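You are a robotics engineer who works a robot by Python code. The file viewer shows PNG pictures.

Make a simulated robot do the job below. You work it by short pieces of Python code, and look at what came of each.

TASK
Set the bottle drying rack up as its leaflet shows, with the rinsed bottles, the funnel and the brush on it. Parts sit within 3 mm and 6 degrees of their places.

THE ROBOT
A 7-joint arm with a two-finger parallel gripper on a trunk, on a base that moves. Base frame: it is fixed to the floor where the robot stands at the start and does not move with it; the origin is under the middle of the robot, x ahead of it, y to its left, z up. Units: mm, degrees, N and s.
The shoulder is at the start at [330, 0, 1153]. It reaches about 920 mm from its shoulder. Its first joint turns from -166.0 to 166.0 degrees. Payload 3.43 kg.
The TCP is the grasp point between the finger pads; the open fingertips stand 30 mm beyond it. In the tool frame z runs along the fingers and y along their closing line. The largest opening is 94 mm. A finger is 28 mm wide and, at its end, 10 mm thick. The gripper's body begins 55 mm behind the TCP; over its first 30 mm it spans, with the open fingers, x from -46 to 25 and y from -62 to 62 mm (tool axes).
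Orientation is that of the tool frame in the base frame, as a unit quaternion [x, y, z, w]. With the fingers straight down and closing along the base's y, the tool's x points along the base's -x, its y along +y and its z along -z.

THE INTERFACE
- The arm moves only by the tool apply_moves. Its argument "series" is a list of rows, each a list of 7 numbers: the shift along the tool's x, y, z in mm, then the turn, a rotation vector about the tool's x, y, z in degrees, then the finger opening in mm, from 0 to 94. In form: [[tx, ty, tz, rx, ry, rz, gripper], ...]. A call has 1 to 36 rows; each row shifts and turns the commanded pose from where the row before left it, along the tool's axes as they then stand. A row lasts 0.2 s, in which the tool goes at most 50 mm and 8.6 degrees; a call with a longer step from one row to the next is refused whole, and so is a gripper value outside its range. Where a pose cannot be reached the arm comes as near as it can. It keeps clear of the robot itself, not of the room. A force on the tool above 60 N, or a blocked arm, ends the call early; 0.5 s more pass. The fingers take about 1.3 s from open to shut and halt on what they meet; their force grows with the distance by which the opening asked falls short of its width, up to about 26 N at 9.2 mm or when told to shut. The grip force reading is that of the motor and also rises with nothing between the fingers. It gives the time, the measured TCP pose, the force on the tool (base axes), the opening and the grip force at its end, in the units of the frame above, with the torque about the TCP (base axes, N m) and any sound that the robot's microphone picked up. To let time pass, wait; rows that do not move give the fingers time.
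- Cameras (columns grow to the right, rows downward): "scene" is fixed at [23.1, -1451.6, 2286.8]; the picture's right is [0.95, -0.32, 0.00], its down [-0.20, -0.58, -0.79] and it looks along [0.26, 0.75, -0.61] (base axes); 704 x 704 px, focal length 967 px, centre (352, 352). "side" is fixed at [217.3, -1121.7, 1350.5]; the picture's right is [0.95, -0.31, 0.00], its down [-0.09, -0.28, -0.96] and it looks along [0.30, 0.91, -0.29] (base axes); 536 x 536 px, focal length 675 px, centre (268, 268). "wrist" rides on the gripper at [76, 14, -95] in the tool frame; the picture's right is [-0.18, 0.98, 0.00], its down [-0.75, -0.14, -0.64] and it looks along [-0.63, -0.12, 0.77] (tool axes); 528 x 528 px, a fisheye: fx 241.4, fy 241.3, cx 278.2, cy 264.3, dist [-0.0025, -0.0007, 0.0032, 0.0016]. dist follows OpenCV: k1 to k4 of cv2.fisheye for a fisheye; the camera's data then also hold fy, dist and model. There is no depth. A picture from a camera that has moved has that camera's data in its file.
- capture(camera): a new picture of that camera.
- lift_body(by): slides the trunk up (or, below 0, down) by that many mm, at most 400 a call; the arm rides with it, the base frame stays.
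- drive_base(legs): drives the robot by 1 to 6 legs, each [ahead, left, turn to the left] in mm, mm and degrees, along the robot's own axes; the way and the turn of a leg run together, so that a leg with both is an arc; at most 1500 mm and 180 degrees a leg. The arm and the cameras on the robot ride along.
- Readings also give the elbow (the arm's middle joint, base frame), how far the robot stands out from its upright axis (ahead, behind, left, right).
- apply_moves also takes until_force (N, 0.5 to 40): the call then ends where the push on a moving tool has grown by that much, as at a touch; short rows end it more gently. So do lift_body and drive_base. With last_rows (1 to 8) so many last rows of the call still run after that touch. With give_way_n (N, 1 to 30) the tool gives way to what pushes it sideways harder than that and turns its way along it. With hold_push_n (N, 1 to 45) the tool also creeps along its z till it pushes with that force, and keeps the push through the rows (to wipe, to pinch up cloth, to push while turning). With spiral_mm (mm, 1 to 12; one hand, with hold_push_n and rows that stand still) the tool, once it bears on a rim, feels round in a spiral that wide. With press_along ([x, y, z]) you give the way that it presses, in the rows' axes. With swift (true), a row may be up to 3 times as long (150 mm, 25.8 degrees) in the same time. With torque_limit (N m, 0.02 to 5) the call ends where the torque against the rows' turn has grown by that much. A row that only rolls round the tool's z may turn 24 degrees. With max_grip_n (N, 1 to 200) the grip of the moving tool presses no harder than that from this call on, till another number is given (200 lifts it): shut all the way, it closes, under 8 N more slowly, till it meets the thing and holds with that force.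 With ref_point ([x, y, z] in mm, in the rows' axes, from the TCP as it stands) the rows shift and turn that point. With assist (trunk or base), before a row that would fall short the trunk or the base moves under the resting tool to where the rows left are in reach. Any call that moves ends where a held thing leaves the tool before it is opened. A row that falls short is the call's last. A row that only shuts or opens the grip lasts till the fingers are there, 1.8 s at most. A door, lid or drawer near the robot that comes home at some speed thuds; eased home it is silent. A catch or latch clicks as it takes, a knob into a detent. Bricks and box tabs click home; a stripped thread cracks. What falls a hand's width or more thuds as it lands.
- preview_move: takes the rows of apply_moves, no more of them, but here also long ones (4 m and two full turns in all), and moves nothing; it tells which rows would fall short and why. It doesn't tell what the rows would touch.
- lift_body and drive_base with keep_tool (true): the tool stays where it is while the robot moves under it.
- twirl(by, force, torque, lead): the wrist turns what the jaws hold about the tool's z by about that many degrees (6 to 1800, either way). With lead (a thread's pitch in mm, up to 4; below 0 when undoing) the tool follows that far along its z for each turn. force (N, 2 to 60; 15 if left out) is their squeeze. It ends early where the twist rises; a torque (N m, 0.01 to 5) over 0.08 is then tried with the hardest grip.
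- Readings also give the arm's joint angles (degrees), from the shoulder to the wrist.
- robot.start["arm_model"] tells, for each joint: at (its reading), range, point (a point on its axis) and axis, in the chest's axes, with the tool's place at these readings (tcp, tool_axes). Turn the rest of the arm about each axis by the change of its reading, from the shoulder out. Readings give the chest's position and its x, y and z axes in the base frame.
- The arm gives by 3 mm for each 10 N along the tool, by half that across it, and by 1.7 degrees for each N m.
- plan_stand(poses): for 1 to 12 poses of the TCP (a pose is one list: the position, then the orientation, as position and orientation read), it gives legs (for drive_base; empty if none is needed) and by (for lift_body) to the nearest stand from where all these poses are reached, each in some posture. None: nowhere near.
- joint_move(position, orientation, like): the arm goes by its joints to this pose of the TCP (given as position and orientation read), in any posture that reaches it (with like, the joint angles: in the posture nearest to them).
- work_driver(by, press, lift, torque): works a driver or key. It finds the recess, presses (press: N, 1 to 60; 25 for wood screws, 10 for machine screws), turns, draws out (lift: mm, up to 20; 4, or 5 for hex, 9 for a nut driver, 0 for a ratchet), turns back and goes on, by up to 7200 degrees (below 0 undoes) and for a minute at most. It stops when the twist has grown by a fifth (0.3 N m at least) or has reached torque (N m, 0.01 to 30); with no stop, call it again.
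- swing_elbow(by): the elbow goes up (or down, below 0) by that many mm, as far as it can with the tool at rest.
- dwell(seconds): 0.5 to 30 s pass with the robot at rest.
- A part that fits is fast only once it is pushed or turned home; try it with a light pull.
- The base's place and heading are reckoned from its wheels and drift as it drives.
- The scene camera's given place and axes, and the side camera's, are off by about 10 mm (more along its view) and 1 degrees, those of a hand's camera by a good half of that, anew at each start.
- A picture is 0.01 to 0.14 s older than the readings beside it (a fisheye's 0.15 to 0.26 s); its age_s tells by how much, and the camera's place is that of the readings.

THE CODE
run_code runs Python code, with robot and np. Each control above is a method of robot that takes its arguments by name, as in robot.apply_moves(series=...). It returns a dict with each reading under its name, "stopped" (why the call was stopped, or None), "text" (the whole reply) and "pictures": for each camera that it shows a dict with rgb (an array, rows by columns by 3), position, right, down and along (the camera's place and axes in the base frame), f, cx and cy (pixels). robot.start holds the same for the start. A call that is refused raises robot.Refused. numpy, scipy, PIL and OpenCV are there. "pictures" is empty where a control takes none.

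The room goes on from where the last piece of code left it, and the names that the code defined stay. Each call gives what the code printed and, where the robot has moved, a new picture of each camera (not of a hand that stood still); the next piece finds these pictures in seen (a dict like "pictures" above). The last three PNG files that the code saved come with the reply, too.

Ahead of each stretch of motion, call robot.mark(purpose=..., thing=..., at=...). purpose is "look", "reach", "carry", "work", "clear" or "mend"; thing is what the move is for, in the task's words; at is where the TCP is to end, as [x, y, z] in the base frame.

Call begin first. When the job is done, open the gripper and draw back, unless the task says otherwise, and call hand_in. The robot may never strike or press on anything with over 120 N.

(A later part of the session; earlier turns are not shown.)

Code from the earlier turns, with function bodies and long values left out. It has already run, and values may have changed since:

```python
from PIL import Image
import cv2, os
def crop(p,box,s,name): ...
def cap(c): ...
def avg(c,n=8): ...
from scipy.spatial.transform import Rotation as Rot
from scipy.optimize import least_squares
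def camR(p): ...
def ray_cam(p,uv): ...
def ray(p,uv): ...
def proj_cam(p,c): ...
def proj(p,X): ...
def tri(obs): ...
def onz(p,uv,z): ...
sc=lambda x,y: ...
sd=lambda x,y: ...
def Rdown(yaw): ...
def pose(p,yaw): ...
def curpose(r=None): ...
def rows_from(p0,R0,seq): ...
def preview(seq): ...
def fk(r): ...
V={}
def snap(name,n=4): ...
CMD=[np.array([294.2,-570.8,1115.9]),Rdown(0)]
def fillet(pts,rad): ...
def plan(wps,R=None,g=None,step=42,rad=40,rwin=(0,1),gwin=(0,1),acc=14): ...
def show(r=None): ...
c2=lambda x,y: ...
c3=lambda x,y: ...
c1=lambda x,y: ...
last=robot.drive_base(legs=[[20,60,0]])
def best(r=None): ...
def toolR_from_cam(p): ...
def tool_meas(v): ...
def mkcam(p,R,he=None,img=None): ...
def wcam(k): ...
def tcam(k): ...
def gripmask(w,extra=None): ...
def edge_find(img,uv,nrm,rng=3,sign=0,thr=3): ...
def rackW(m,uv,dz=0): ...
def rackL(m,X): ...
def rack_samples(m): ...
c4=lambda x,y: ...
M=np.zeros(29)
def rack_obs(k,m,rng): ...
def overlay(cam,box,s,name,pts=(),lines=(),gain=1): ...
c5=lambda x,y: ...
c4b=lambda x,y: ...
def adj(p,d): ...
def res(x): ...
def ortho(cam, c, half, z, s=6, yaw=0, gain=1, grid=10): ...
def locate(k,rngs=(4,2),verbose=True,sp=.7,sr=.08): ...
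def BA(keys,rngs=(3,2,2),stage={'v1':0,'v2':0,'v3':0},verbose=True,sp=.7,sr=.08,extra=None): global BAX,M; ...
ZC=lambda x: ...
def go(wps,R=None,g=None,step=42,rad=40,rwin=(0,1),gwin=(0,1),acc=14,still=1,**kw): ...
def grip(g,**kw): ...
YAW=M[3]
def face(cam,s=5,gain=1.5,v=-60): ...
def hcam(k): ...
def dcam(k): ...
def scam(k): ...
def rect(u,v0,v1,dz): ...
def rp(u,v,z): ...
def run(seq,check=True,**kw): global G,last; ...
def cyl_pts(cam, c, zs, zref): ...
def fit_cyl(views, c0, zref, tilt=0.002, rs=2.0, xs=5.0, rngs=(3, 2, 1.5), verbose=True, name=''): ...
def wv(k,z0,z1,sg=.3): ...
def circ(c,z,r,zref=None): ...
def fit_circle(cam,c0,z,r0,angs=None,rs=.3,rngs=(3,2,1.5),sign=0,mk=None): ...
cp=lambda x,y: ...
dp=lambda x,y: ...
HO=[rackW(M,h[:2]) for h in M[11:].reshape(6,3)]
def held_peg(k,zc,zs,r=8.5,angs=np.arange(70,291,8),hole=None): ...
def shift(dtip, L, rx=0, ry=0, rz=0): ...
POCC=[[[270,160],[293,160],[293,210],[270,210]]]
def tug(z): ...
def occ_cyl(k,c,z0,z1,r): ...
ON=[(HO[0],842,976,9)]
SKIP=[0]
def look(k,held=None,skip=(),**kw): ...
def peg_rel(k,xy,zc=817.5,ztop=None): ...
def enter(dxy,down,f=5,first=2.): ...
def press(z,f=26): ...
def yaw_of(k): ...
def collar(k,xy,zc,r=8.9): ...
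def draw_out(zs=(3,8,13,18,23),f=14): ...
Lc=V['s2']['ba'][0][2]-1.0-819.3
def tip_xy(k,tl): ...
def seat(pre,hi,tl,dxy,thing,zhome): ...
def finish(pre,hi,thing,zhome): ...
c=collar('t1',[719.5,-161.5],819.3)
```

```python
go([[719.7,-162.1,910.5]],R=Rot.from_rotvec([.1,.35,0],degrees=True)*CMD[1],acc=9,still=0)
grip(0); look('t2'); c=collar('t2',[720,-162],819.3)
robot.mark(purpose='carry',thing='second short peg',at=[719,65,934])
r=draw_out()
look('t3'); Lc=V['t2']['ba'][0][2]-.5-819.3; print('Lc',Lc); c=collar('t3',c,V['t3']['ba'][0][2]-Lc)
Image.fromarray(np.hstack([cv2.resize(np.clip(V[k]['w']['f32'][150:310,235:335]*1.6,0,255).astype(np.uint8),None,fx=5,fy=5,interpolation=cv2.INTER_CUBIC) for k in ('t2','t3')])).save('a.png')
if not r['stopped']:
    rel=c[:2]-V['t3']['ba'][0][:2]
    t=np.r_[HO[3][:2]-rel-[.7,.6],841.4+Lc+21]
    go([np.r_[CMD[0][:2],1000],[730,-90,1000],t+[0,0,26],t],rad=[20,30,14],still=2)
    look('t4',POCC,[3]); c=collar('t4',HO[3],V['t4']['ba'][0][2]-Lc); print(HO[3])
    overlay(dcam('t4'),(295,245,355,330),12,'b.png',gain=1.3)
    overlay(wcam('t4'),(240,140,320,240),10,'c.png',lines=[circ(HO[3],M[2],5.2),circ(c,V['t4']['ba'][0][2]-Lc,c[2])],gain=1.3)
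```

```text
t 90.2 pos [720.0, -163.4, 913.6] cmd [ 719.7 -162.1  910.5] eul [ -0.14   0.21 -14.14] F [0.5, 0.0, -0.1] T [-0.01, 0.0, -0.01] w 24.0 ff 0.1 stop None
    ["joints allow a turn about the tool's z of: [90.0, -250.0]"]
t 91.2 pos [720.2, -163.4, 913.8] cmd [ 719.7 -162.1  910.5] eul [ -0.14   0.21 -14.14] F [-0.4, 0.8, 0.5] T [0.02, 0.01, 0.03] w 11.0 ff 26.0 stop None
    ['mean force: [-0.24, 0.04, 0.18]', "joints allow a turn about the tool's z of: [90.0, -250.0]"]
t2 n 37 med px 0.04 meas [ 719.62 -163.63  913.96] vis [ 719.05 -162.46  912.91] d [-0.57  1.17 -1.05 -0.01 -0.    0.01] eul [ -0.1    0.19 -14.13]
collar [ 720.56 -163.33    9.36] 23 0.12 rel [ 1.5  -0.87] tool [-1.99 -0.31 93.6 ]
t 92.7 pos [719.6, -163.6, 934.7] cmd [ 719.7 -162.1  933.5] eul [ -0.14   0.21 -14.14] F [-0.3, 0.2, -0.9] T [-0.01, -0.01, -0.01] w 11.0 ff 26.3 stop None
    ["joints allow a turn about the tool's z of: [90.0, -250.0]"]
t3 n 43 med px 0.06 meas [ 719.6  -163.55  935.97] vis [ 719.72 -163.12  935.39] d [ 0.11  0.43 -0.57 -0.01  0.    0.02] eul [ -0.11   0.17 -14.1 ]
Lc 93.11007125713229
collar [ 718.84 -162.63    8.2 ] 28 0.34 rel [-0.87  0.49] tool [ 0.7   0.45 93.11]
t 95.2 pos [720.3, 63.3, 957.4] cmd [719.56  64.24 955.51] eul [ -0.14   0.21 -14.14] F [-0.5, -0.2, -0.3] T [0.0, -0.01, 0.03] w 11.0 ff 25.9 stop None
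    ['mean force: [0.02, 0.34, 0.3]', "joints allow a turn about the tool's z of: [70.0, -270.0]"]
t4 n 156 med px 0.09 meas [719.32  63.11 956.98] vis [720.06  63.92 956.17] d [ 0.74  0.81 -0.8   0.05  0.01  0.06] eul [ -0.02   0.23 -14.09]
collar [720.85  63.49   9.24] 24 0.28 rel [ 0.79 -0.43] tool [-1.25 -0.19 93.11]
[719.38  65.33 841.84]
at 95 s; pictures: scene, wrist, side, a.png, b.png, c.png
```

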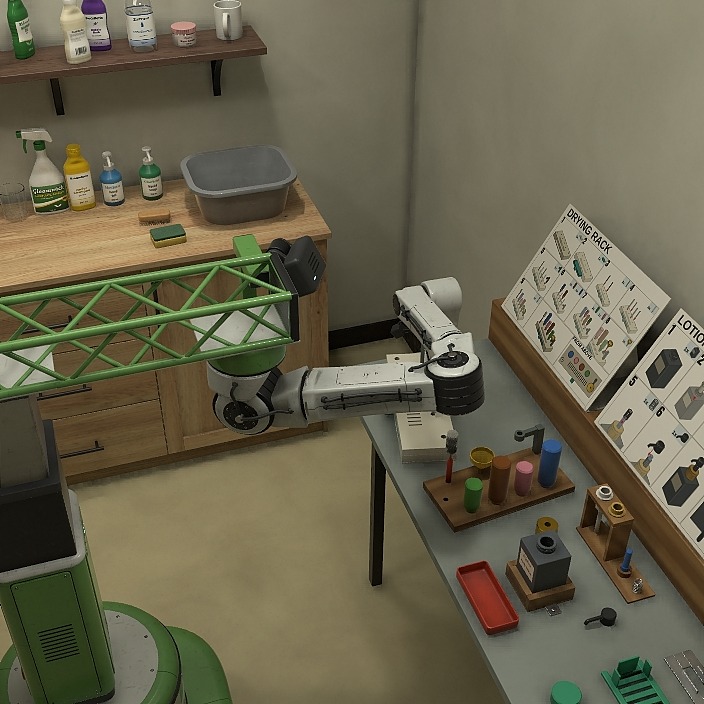

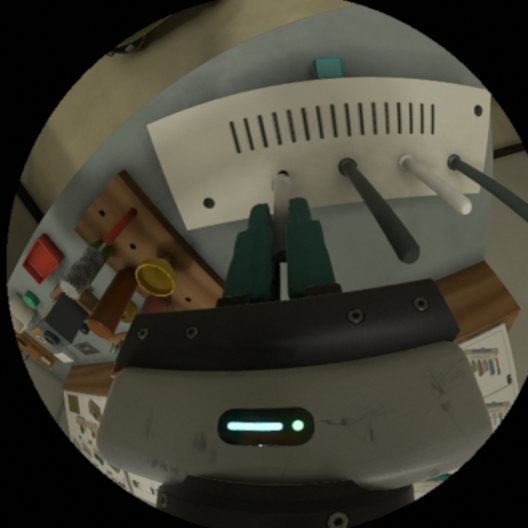

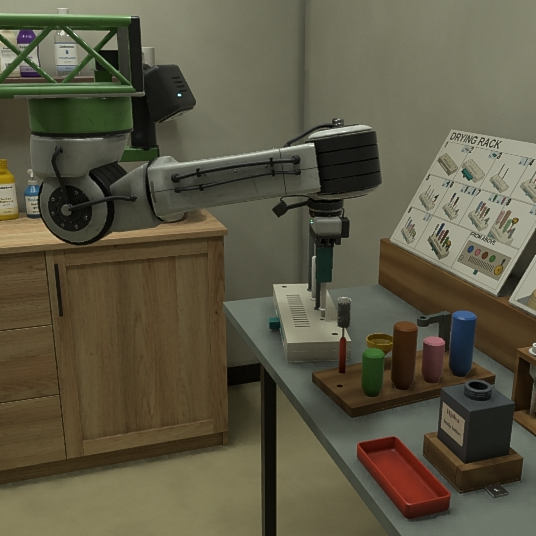

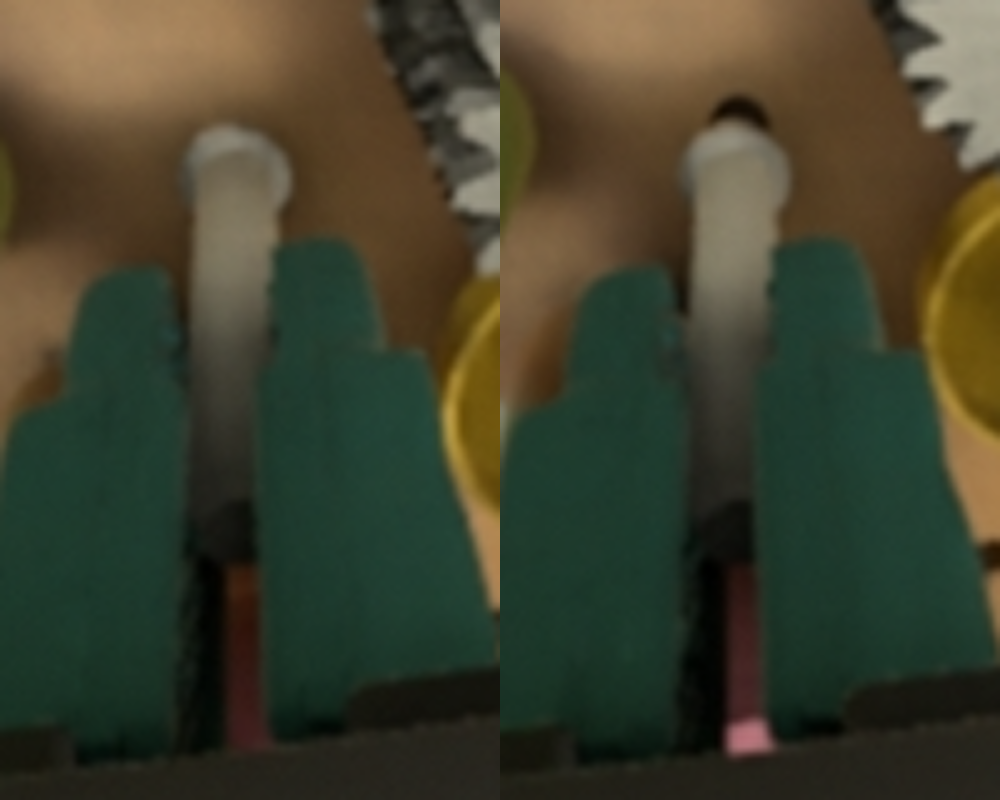

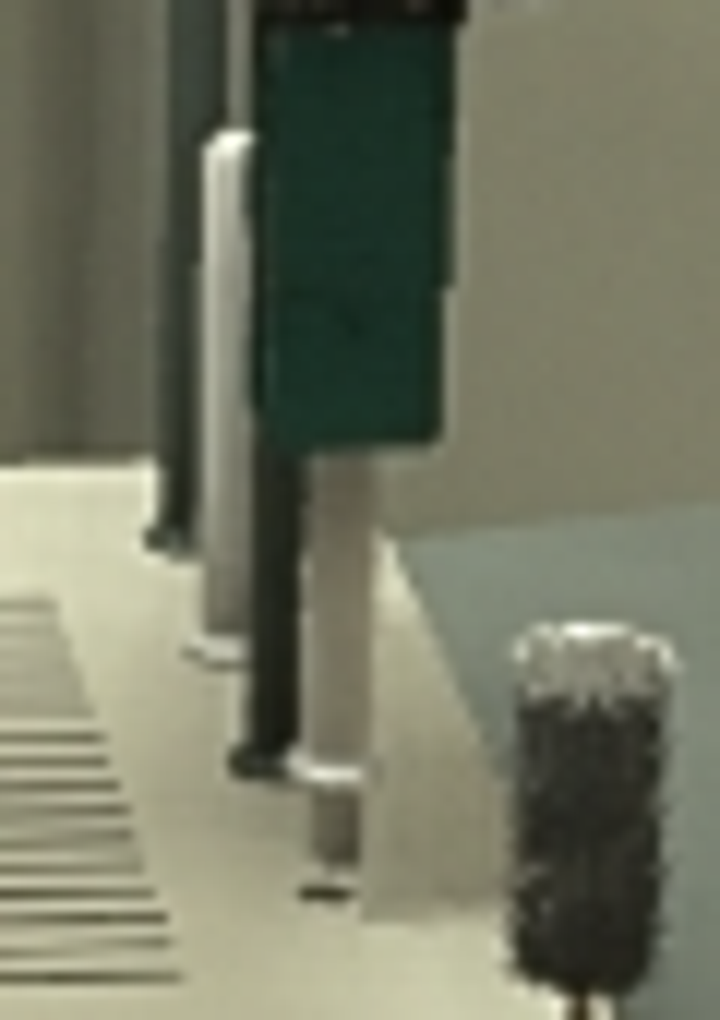

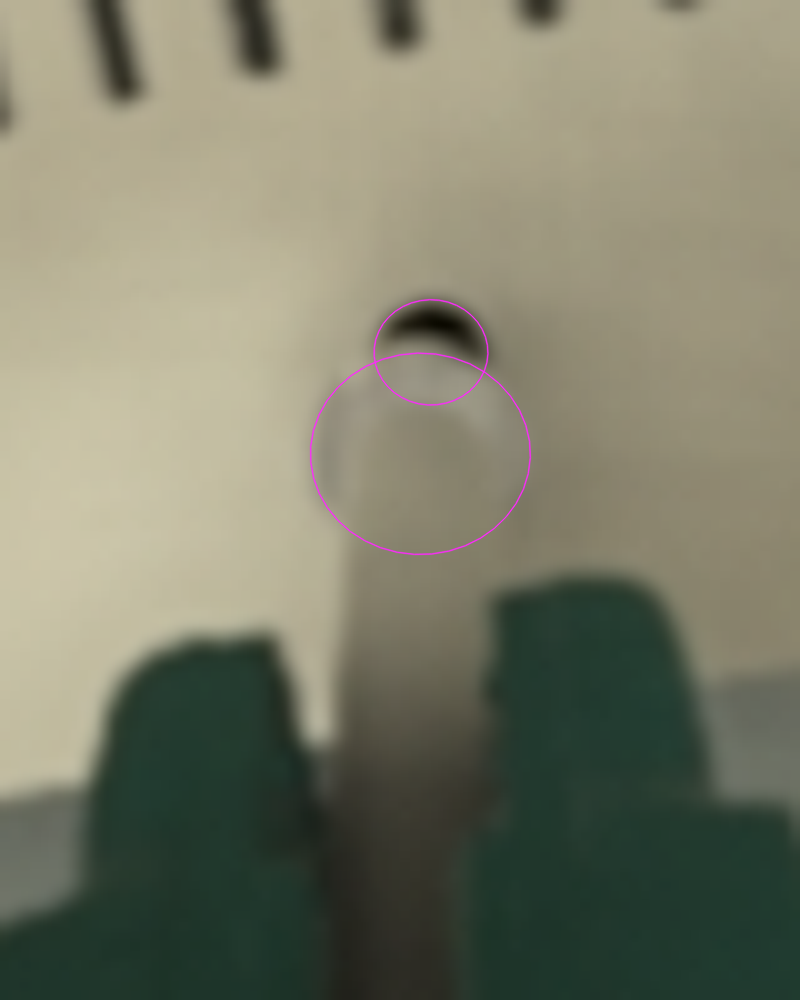

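```python
def seat(pre,hi,tl,dxy,thing,zhome):
    r=enter(dxy,V[list(V)[-1]]['ba'][0][2]-(zhome+10),f=6,first=1.5)
    k=pre+'a'; look(k,POCC,[hi]); print('tip-hole',tip_xy(k,tl)-HO[hi][:2],'above home',V[k]['ba'][0][2]-zhome)
    if V[k]['ba'][0][2]>zhome+14.3: return False
    return finish(pre,hi,thing,zhome)
print(seat('t5',3,[-1.5,-.25,109],[-1.8,1.8],'second short peg',841.4+Lc))
overlay(dcam(list(V)[-1]),(295,245,355,330),10,'b.png',gain=1.3)
```

```text
t 96.7 pos [718.4, 64.9, 947.1] cmd [717.76  66.04 943.85] eul [ -0.14   0.21 -14.14] F [0.7, -0.5, 2.1] T [0.0, -0.05, 0.01] w 11.0 ff 25.9 stop None
    ["joints allow a turn about the tool's z of: [70.0, -270.0]"]
t5a n 151 med px 0.09 meas [718.32  64.69 946.8 ] vis [719.13  65.68 946.31] d [ 0.81  0.99 -0.5   0.07 -0.04  0.03] eul [ -0.02   0.12 -14.07]
tip-hole [ 0.92 -0.24] above home 11.796981030175289
t 98.0 pos [719.0, 66.6, 934.6] cmd [717.76  66.04 924.01] eul [ -0.21  -0.14 -14.14] F [-0.7, -2.9, 19.7] T [-0.17, 0.1, -0.01] w 11.0 ff 26.0 stop None
    ["joints allow a turn about the tool's z of: [70.0, -270.0]", 'heard: snap']
t5b n 143 med px 0.10 meas [718.48  65.9  934.64] vis [718.93  66.14 934.02] d [ 0.45  0.24 -0.62  0.07  0.04 -0.01] eul [ -0.12  -0.08 -14.06]
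t 98.9 pos [716.9, 65.3, 935.5] cmd [717.76  66.04 935.62] eul [  0.11   0.01 -14.01] F [1.3, 1.1, -8.8] T [0.11, -0.1, -0.02] w 11.0 ff 26.3 stop None
    ['mean force: [1.7, 0.83, -7.6]', "joints allow a turn about the tool's z of: [70.0, -270.0]"]
t5c n 144 med px 0.09 meas [717.39  65.22 935.48] vis [718.64  65.51 934.23] d [ 1.26  0.29 -1.25  0.05 -0.02  0.16] eul [  0.13   0.03 -13.89]
True
at 99 s; pictures: scene, wrist, side, b.png
```

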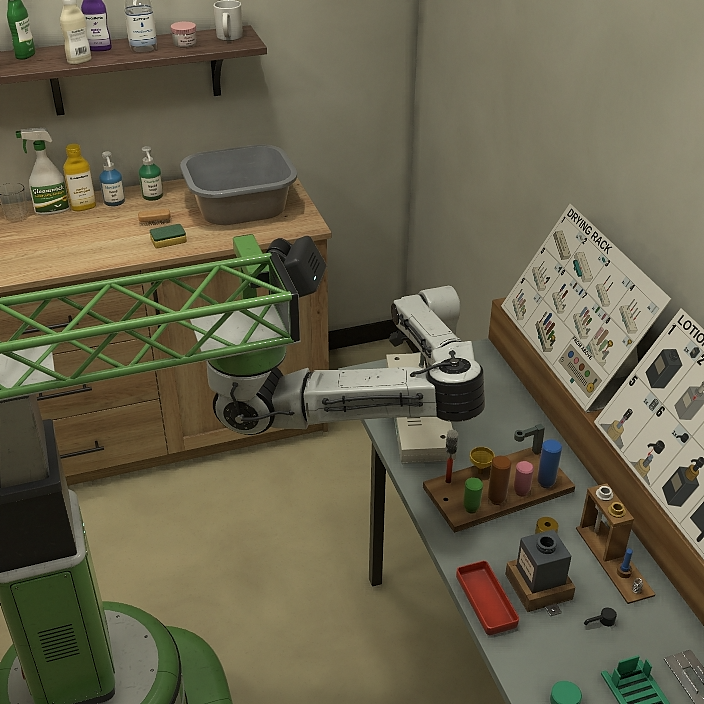

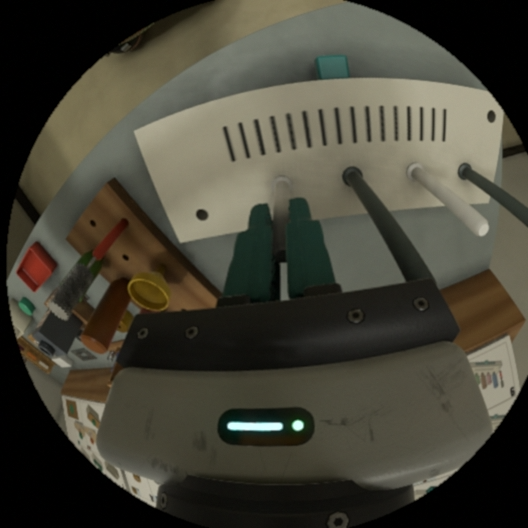

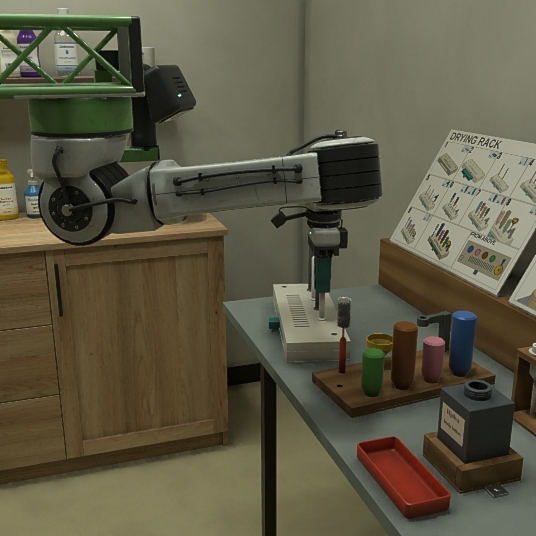

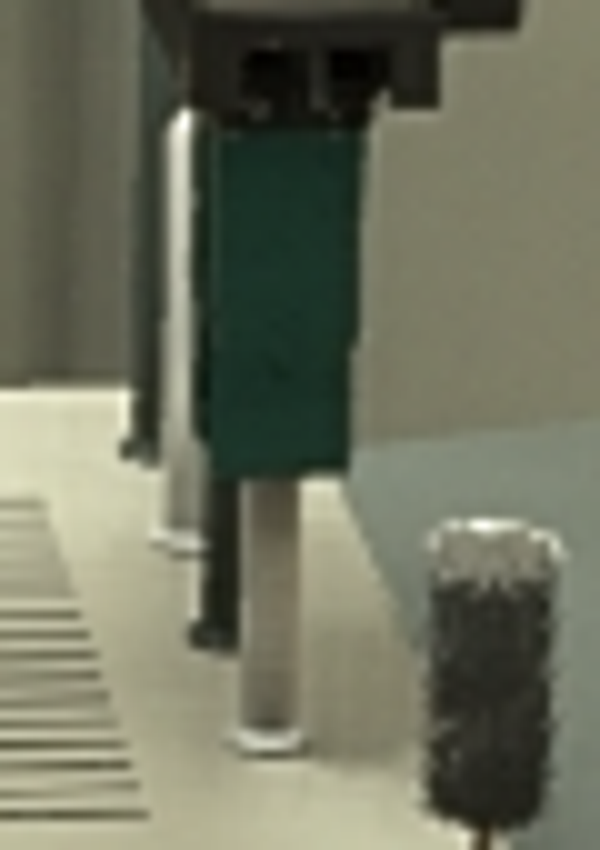

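```python
ON.append((HO[3],842,940,9)); SKIP.append(3)
BIAS=np.array([.5,1.1,-.7])
for k in ('q1','q2','q3','q4','s2'):
    p,R=tool_meas(V[k])[:2]; V[k]['ba']=(p+BIAS,R)
ims=[ortho(wcam(k),(874,-103),(24,45),893.5,8,5.3,1.8) for k in ('q1','q2','s1','p8')]
Image.fromarray(np.hstack(ims)).save('a.png')
overlay(dcam('t4'),(405,300,470,365),14,'b.png',gain=1.8)
overlay(wcam('p8'),(50,275,125,360),10,'c.png',gain=2)
```

```text
at 99 s; pictures: a.png, b.png, c.png
```

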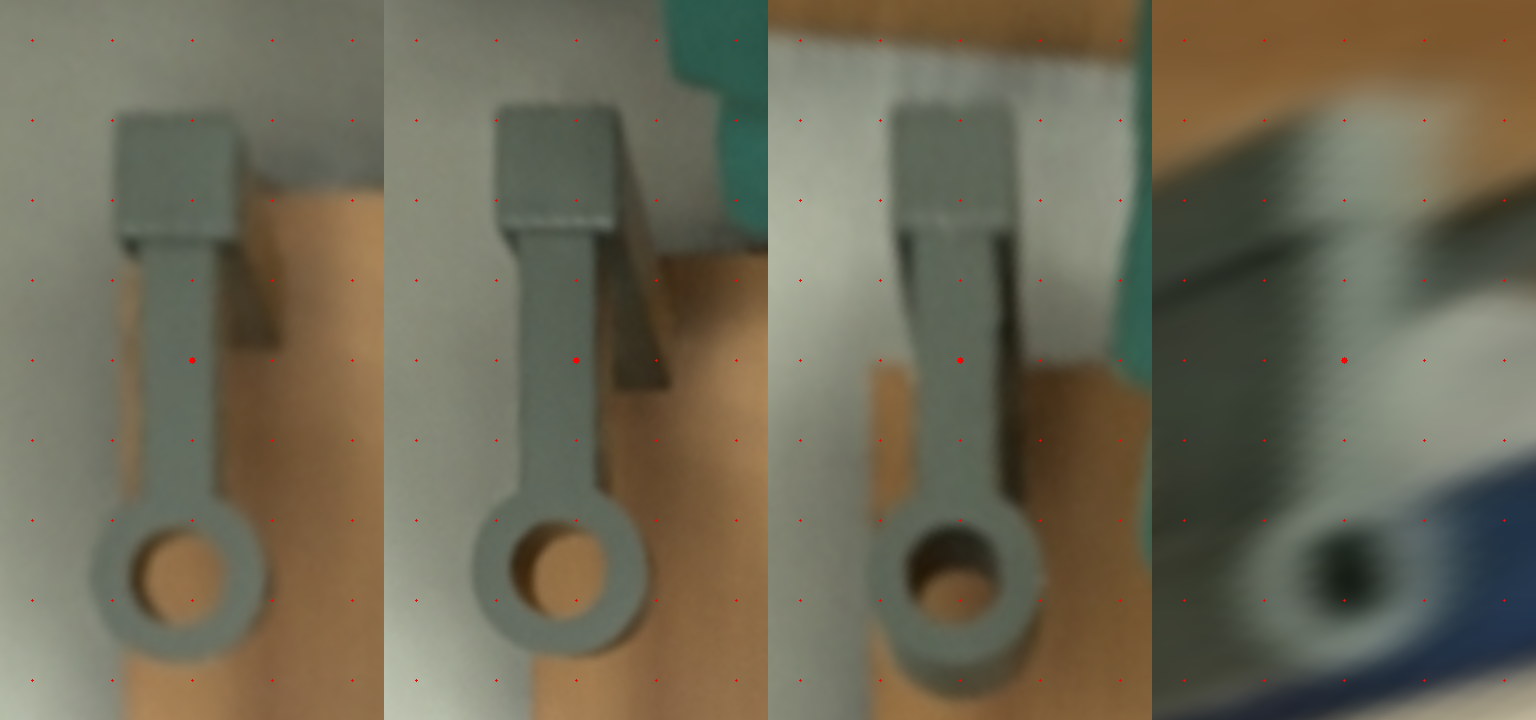

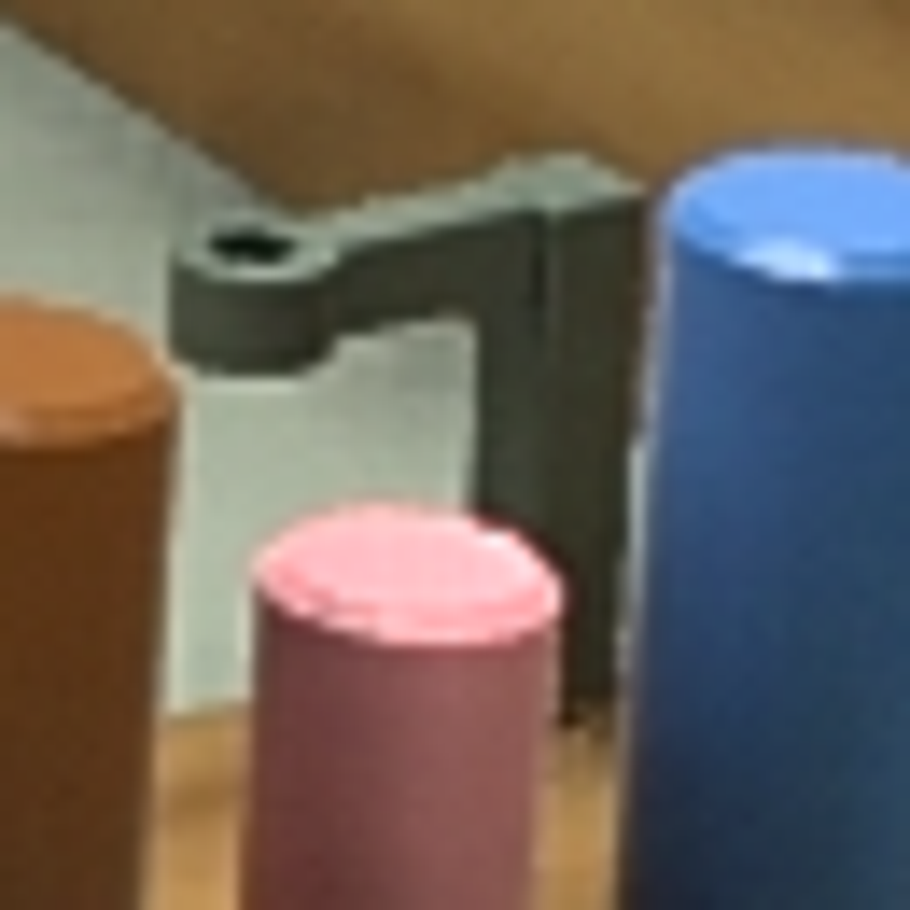

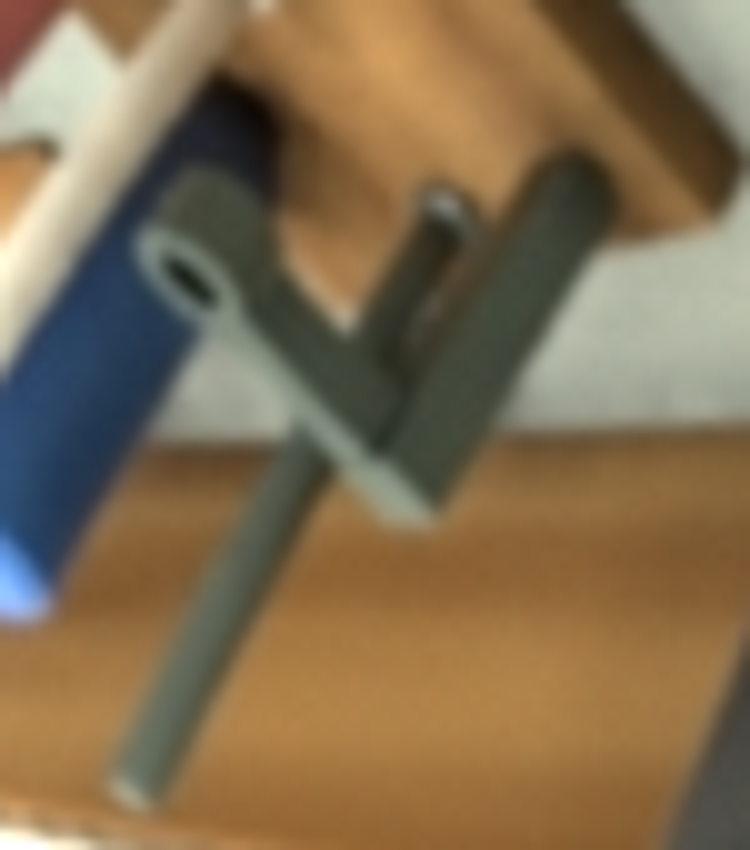

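```python
robot.mark(purpose='clear',thing='second short peg',at=[765,54,965])
grip(30)
robot.mark(purpose='reach',thing='funnel holder',at=[897,-99.5,886])
CMD[1]=Rdown(-14.1)
go([[768,53,975],[893,-95,965],[896.8,-99.6,942]],R=5.5,rad=[28,18],rwin=(.25,.92),still=2)
def look(k,held=None,skip=(),verbose=True):
    snap(k); V[k]['skip']=list(SKIP)+list(skip); V[k]['occ']=[occ_cyl(k,*o) for o in ON]+(held or [])
    p0,R0=tool_meas(V[k])[:2]; p0=p0+BIAS; V[k]['ba']=(p0,R0); x=np.zeros(6); X=rackW(M,rack_samples(M)[0]); sg=np.array([1.5,1.5,1.5,.08,.08,.08])
    for rng in (3,2):
        idx,e,n,T=rack_obs(k,M,rng)
        if len(idx)<12: break
        def res(x): return np.r_[(((proj(mkcam(p0+x[:3],Rot.from_rotvec(x[3:],degrees=True)*R0),X[idx])-e)*n).sum(1)+BAX[39:42][T])/.3,x/sg]
        s=least_squares(res,x,loss='cauchy',f_scale=1.5); x=s.x; V[k]['ba']=(p0+x[:3],Rot.from_rotvec(x[3:],degrees=True)*R0)
    p,R=V[k]['ba']
    if verbose: print(k,'n',len(idx),'vis',p,'vis-cmd',p-CMD[0],'d',x,'eul',(R*Rdown(0).inv()).as_euler('xyz',degrees=True))
    return p,R
p,R=look('h1')
Image.fromarray(np.hstack([ortho(wcam('h1'),p,(24,70),z,8,yaw_of('h1'),1.8) for z in (894.5,817)])).save('a.png')
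```

```text
t 100.1 pos [717.0, 65.1, 935.4] cmd [717.76  66.04 935.62] eul [  0.11   0.01 -14.01] F [0.5, 0.8, 0.3] T [-0.01, -0.02, -0.01] w 29.9 ff 0.0 stop None
    ['mean force: [0.39, 0.41, -0.24]', "joints allow a turn about the tool's z of: [70.0, -270.0]"]
t 102.8 pos [896.7, -99.6, 942.9] cmd [896.8 -99.6 942. ] eul [-0.11  0.12  5.5 ] F [-0.8, 0.2, 0.0] T [0.0, 0.01, 0.0] w 29.9 ff 0.0 stop None
    ['mean force: [-0.23, -0.28, 0.21]', "joints allow a turn about the tool's z of: [130.0, -210.0]"]
h1 n 0 vis [897.88 -98.51 942.17] vis-cmd [1.08 1.09 0.17] d [0. 0. 0. 0. 0. 0.] eul [-0.13  0.13  5.54]
at 103 s; pictures: scene, wrist, side, a.png
```

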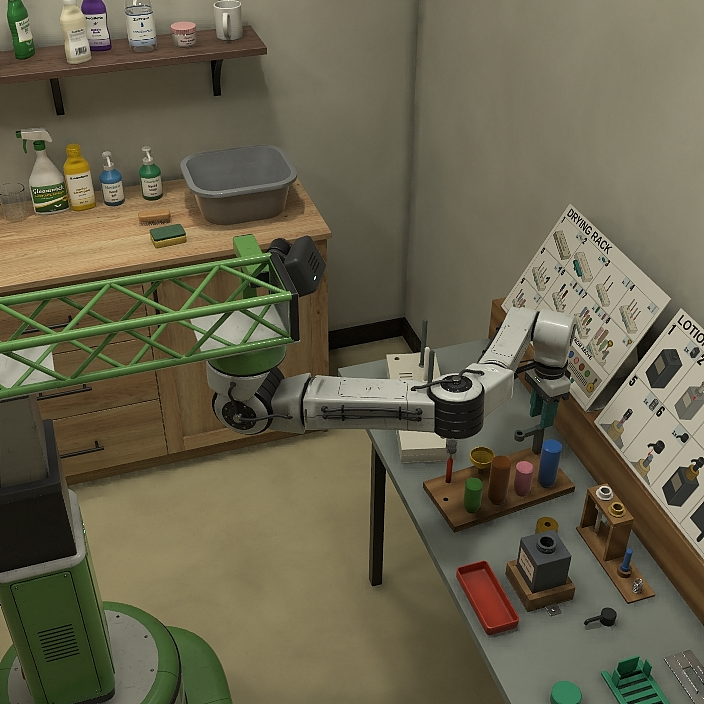

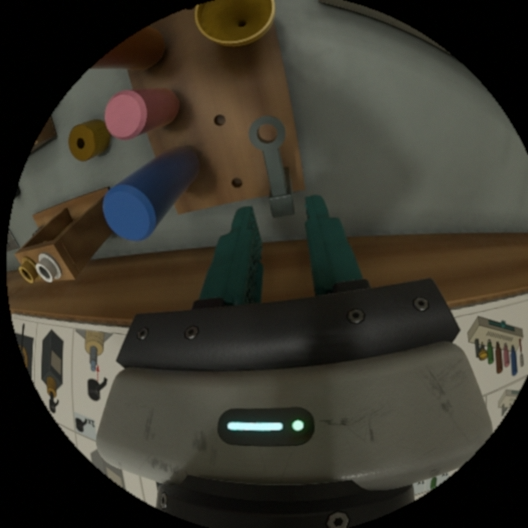

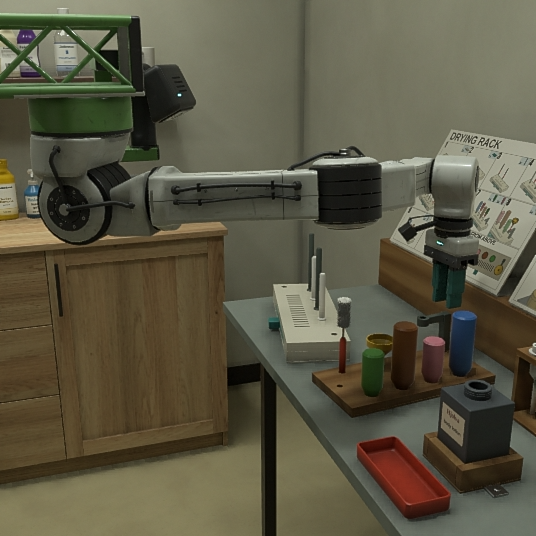

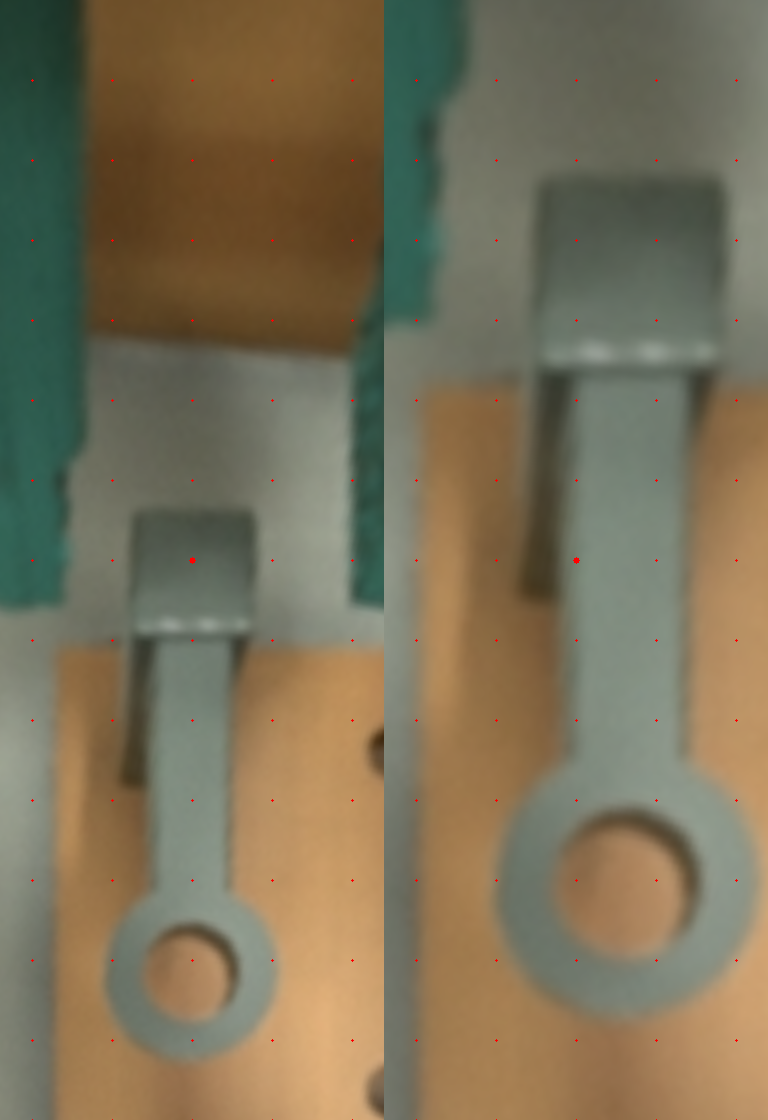

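```python
go([[896.6,-99.7,886]],g=26,gwin=(.5,.9),acc=9,still=0)
grip(0); look('h2')
robot.mark(purpose='carry',thing='funnel holder',at=[713,-13,911])
r=draw_out(); look('h3')
Image.fromarray(np.hstack([cv2.resize(np.clip(V[k]['w']['f32'][110:300,235:335]*1.7,0,255).astype(np.uint8),None,fx=5,fy=5,interpolation=cv2.INTER_CUBIC) for k in ('h2','h3')])).save('a.png')
if not r['stopped']:
    t=np.r_[HO[4][:2]-[.8,0],940]
    go([np.r_[CMD[0][:2],960],t+[0,0,24],t],R=YAW,rad=[25,16],rwin=(.2,.85),still=2)
    HOCC=[[[240,120],[300,120],[300,300],[240,300]]]
    look('h4',HOCC,[4])
    overlay(dcam('h4'),(300,270,355,345),14,'b.png',gain=1.3)
    overlay(wcam('h4'),(225,110,335,290),7,'c.png',lines=[circ(HO[4],M[2],6.2)],gain=1.5)
```

```text
t 104.0 pos [898.3, -99.2, 887.9] cmd [896.6 -99.7 886. ] eul [-0.11  0.12  5.5 ] F [0.3, -0.4, 0.4] T [0.01, 0.04, -0.01] w 25.9 ff 0.1 stop None
    ["joints allow a turn about the tool's z of: [130.0, -210.0]"]
t 104.8 pos [897.5, -100.8, 887.6] cmd [896.6 -99.7 886. ] eul [-0.11  0.12  5.5 ] F [0.8, -1.1, -0.1] T [0.01, 0.02, -0.02] w 15.3 ff 26.1 stop None
    ['mean force: [0.19, 0.15, -0.05]', "joints allow a turn about the tool's z of: [130.0, -210.0]"]
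h2 n 0 vis [897.71 -99.14 886.47] vis-cmd [1.11 0.56 0.47] d [0. 0. 0. 0. 0. 0.] eul [-0.09  0.15  5.53]
t 106.3 pos [896.3, -99.5, 910.6] cmd [896.6 -99.7 909. ] eul [-0.11  0.12  5.5 ] F [0.0, -0.9, -0.2] T [-0.01, 0.02, 0.02] w 15.3 ff 25.8 stop None
    ["joints allow a turn about the tool's z of: [130.0, -210.0]"]
h3 n 0 vis [897.25 -98.56 909.58] vis-cmd [0.65 1.14 0.58] d [0. 0. 0. 0. 0. 0.] eul [-0.07  0.15  5.51]
t 108.5 pos [711.9, -12.8, 940.7] cmd [712.39 -12.64 940.  ] eul [ -0.24   0.09 -14.02] F [-0.4, -1.1, -1.2] T [0.03, -0.02, 0.01] w 15.3 ff 25.7 stop None
    ['mean force: [0.08, 0.55, -0.23]', "joints allow a turn about the tool's z of: [70.0, -270.0]"]
h4 n 95 vis [713.93 -11.56 940.79] vis-cmd [1.54 1.08 0.79] d [ 1.15 -0.24  0.68  0.03  0.02  0.28] eul [ -0.22   0.13 -13.73]
at 109 s; pictures: scene, wrist, side, a.png, b.png, c.png
```

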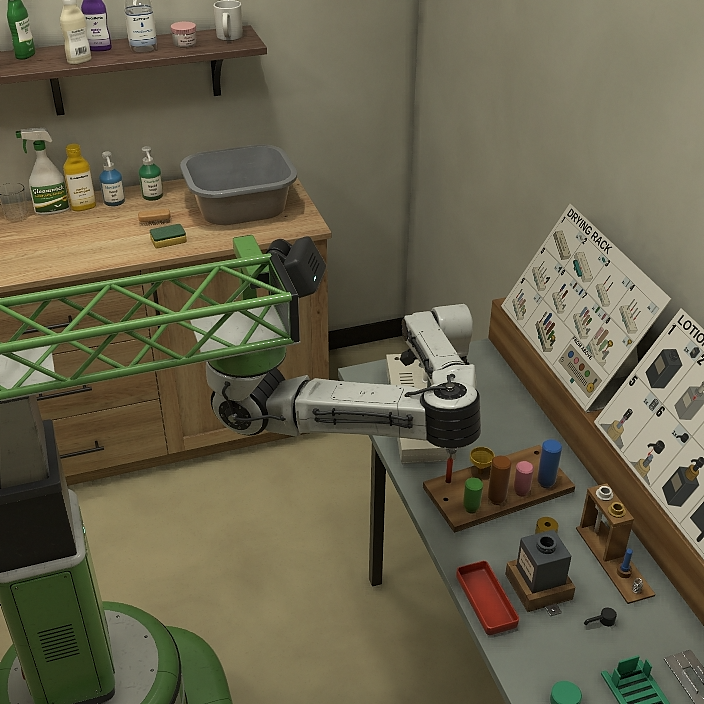

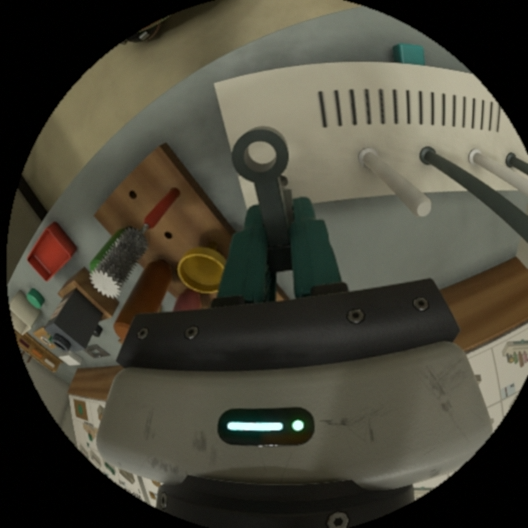

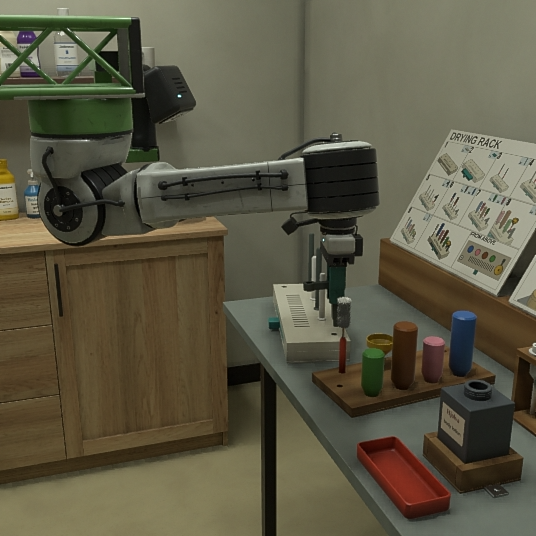

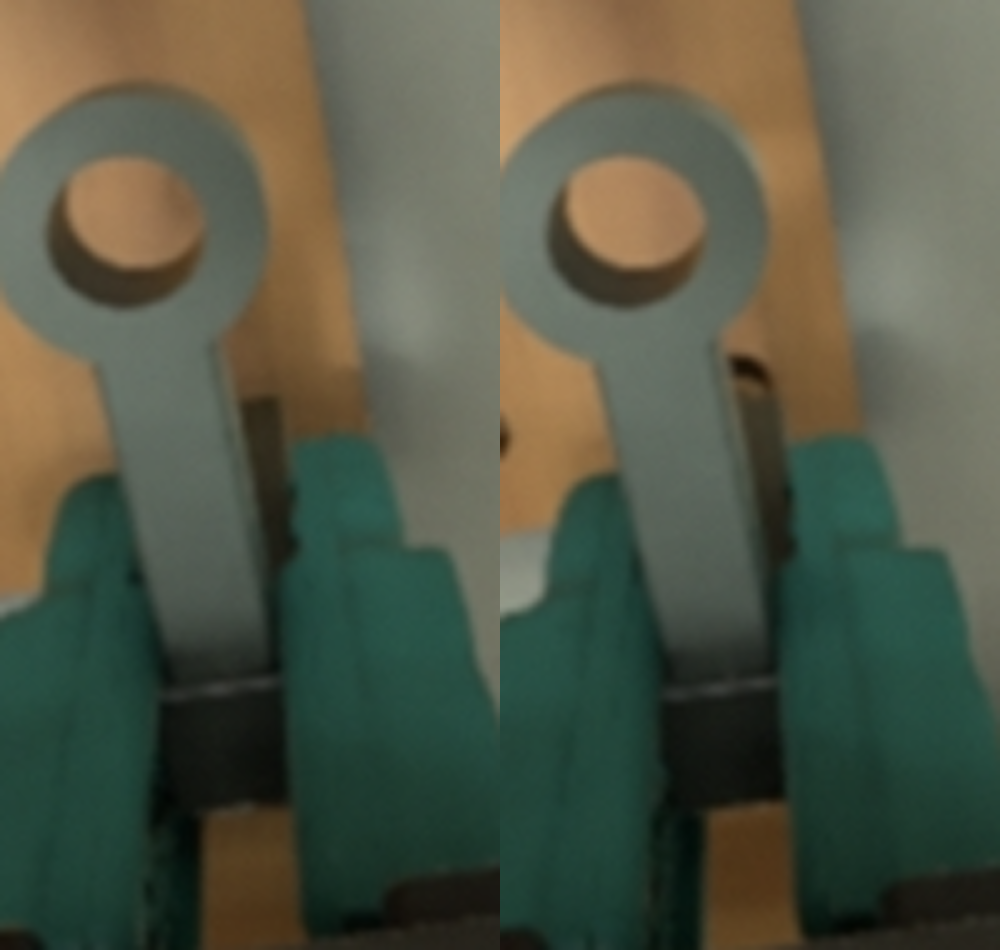

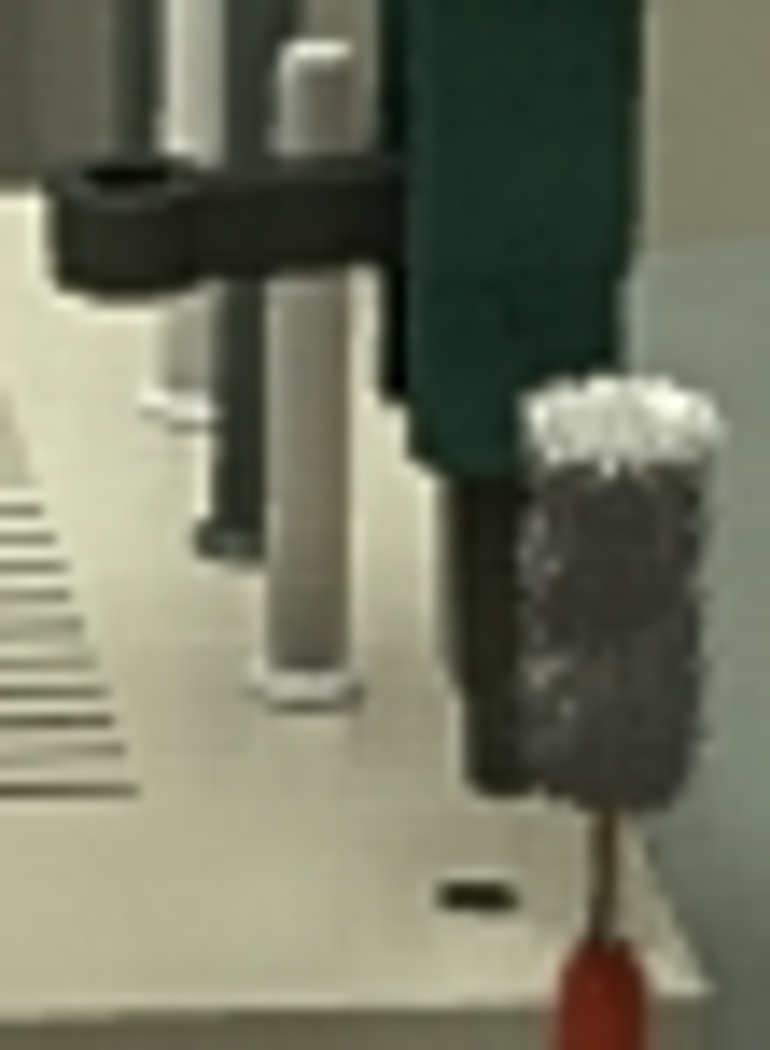

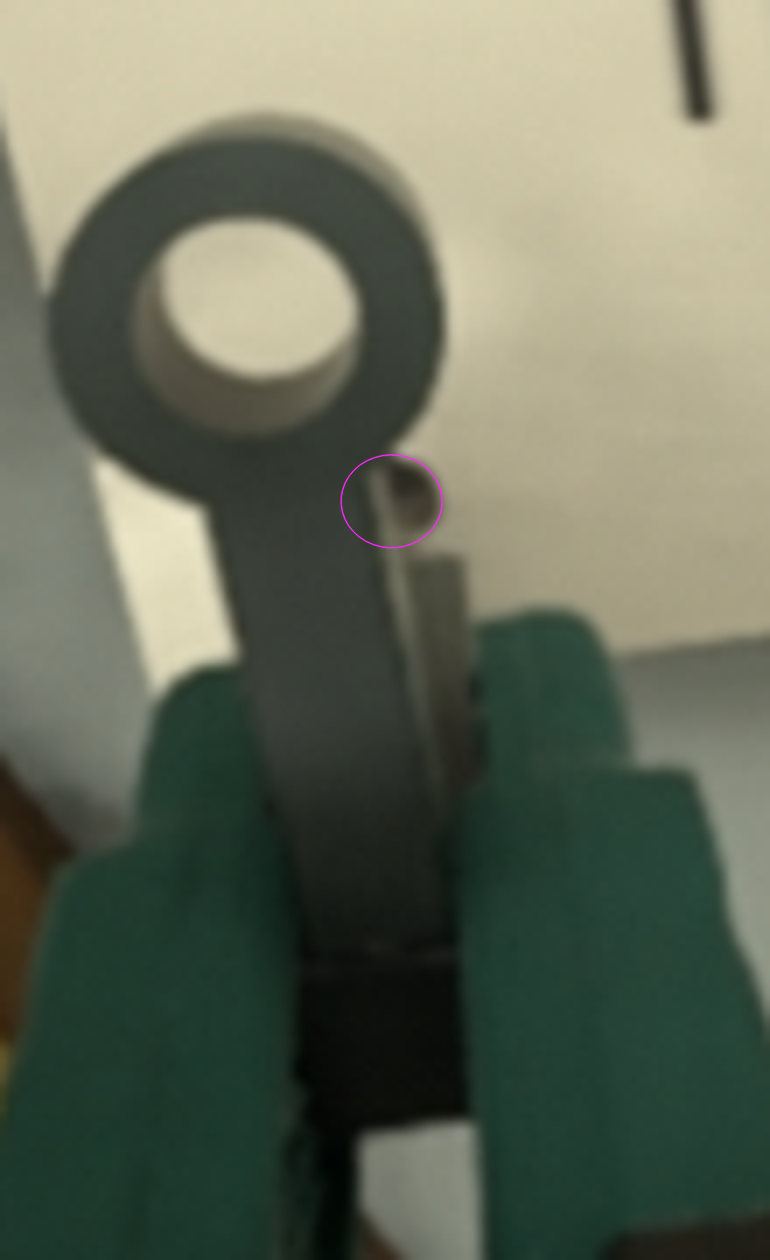

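```python
cw=lambda x,y:np.array([225+x/7-.5,110+y/7-.5]); dw=lambda x,y:np.array([300+x/14-.5,270+y/14-.5])
p,R=V['h4']['ba']; cam=wcam('h4'); dc=dcam('h4'); T_=lambda X:R.inv().apply(X-p)
print('ring',T_(tri([(cam,cw(246,326)),(dc,dw(127,178))])[0]), 'hole check',proj(dc,HO[4]),dw(477,895))
ys=np.arange(305,318.); e,ok=edge_find(dc['f32'],np.c_[np.full(len(ys),331.3),ys],np.tile([1.,0],(len(ys),1)),2,-1); print(e[:,0],np.polyfit(ys,e[:,0],1)[0])
a,b=proj(dc,HO[4]+[0,0,30]),proj(dc,HO[4]+[0,0,60]); print('vertical slope',(a-b)[0]/(a-b)[1])
def hold_pts(x,P):
    Q=Rot.from_euler('y',x[3],degrees=True); return p+R.apply(x[:3]+Q.apply(P))
def res(x):
    a=7.8;H=x[4];La=x[5]
    o=[(proj(cam,hold_pts(x,[a,a,H]))-cw(466,553))/.4,(proj(cam,hold_pts(x,[La,0,x[6]]))-cw(246,326))/.4,(proj(dc,hold_pts(x,[La,0,x[6]]))-dw(127,178)-db)/.4,
       (proj(cam,hold_pts(x,[-a,x[7],0]))-cw(415,1126))/.6,(proj(cam,hold_pts(x,[a,x[8],0]))-cw(380,952))/.6,
       (proj(dc,hold_pts(x,[6,0,H+14]))-dw(465,780)-db)/[.3,.8],[(La-50)/.5,(x[6]-.5)/.7,(x[1]+.3)/.3]]
    return np.concatenate(o)
db=proj(dc,HO[4])-dw(477,895)
s=least_squares(res,[1,0,-7,-2,75,50,1,3,0]); HX=s.x; print(s.x,s.fun,np.sqrt(np.diag(np.linalg.inv(s.jac.T@s.jac))))
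tip=hold_pts(HX,[0,0,HX[4]+15]); print('tip',tip,T_(tip),'rack',rackL(M,tip)-rackL(M,HO[4]))
```

```text
ring [51.25  0.23 -5.94] hole check [334.53 333.27] [333.57 333.43]
[330.79 330.8  330.9  330.93 330.93 330.93 330.92 330.94 330.94 331.08 331.3  331.28 331.74] 0.05593220860864348
vertical slope -0.024222723427968766
[ 0.55  0.02 -7.77 -2.79 75.13 50.03  0.09 -0.62 -0.32] [-0.14 -0.22 -0.41  0.3  -0.72  1.17  0.12  0.89 -0.08 -0.53 -0.06 -0.42  0.07 -0.58  1.06] [0.52 0.13 0.72 0.44 1.28 0.44 0.54 0.34 0.32]
tip [717.4  -12.72 858.53] [-3.84  0.02 82.25] rack [ 0.96  4.11 16.69]
at 109 s; pictures: none, as the robot has not moved
```

```python
def aim(k,tl,Qt,target,yaw,drift=(0,0)):
    # commanded pose that brings the held point tl (tool frame) to target, with the held axes Qt upright
    p,R=V[k]['ba']; Rn=Rdown(yaw)*Qt.inv(); pn=np.asarray(target,float)-Rn.apply(tl)
    return CMD[0]+(pn-p)-np.r_[drift,0],(Rn*R.inv())*CMD[1]
TLH=T_(tip); QH=Rot.from_euler('y',HX[3],degrees=True)
pn,Rn=aim('h4',TLH,QH,HO[4]+[0,0,4.5],YAW)
go([pn],R=Rn,acc=5,still=2)
p,R=look('h5',HOCC,[4]); print('tip-hole',rackL(M,p+R.apply(TLH))-rackL(M,HO[4]))
overlay(dcam('h5'),(300,270,355,345),14,'b.png',gain=1.3)
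overlay(wcam('h5'),(255,150,315,220),14,'c.png',lines=[circ(HO[4],M[2],6.2),circ(p+R.apply(TLH),(p+R.apply(TLH))[2],6)],gain=1.5)
```

```text
t 109.6 pos [710.9, -15.2, 930.3] cmd [711.81 -13.78 927.89] eul [  0.11   2.79 -14.47] F [-0.1, 0.2, -0.2] T [0.0, 0.01, 0.02] w 15.3 ff 26.1 stop None
    ['mean force: [0.32, 0.14, -0.15]', "joints allow a turn about the tool's z of: [80.0, -260.0]"]
h5 n 91 vis [712.61 -13.95 929.35] vis-cmd [ 0.8  -0.17  1.47] d [1.26 0.02 0.12 0.03 0.01 0.28] eul [  0.     2.88 -14.19]
tip-hole [-1.39 -0.54  5.17]
at 110 s; pictures: scene, wrist, side, b.png, c.png
```

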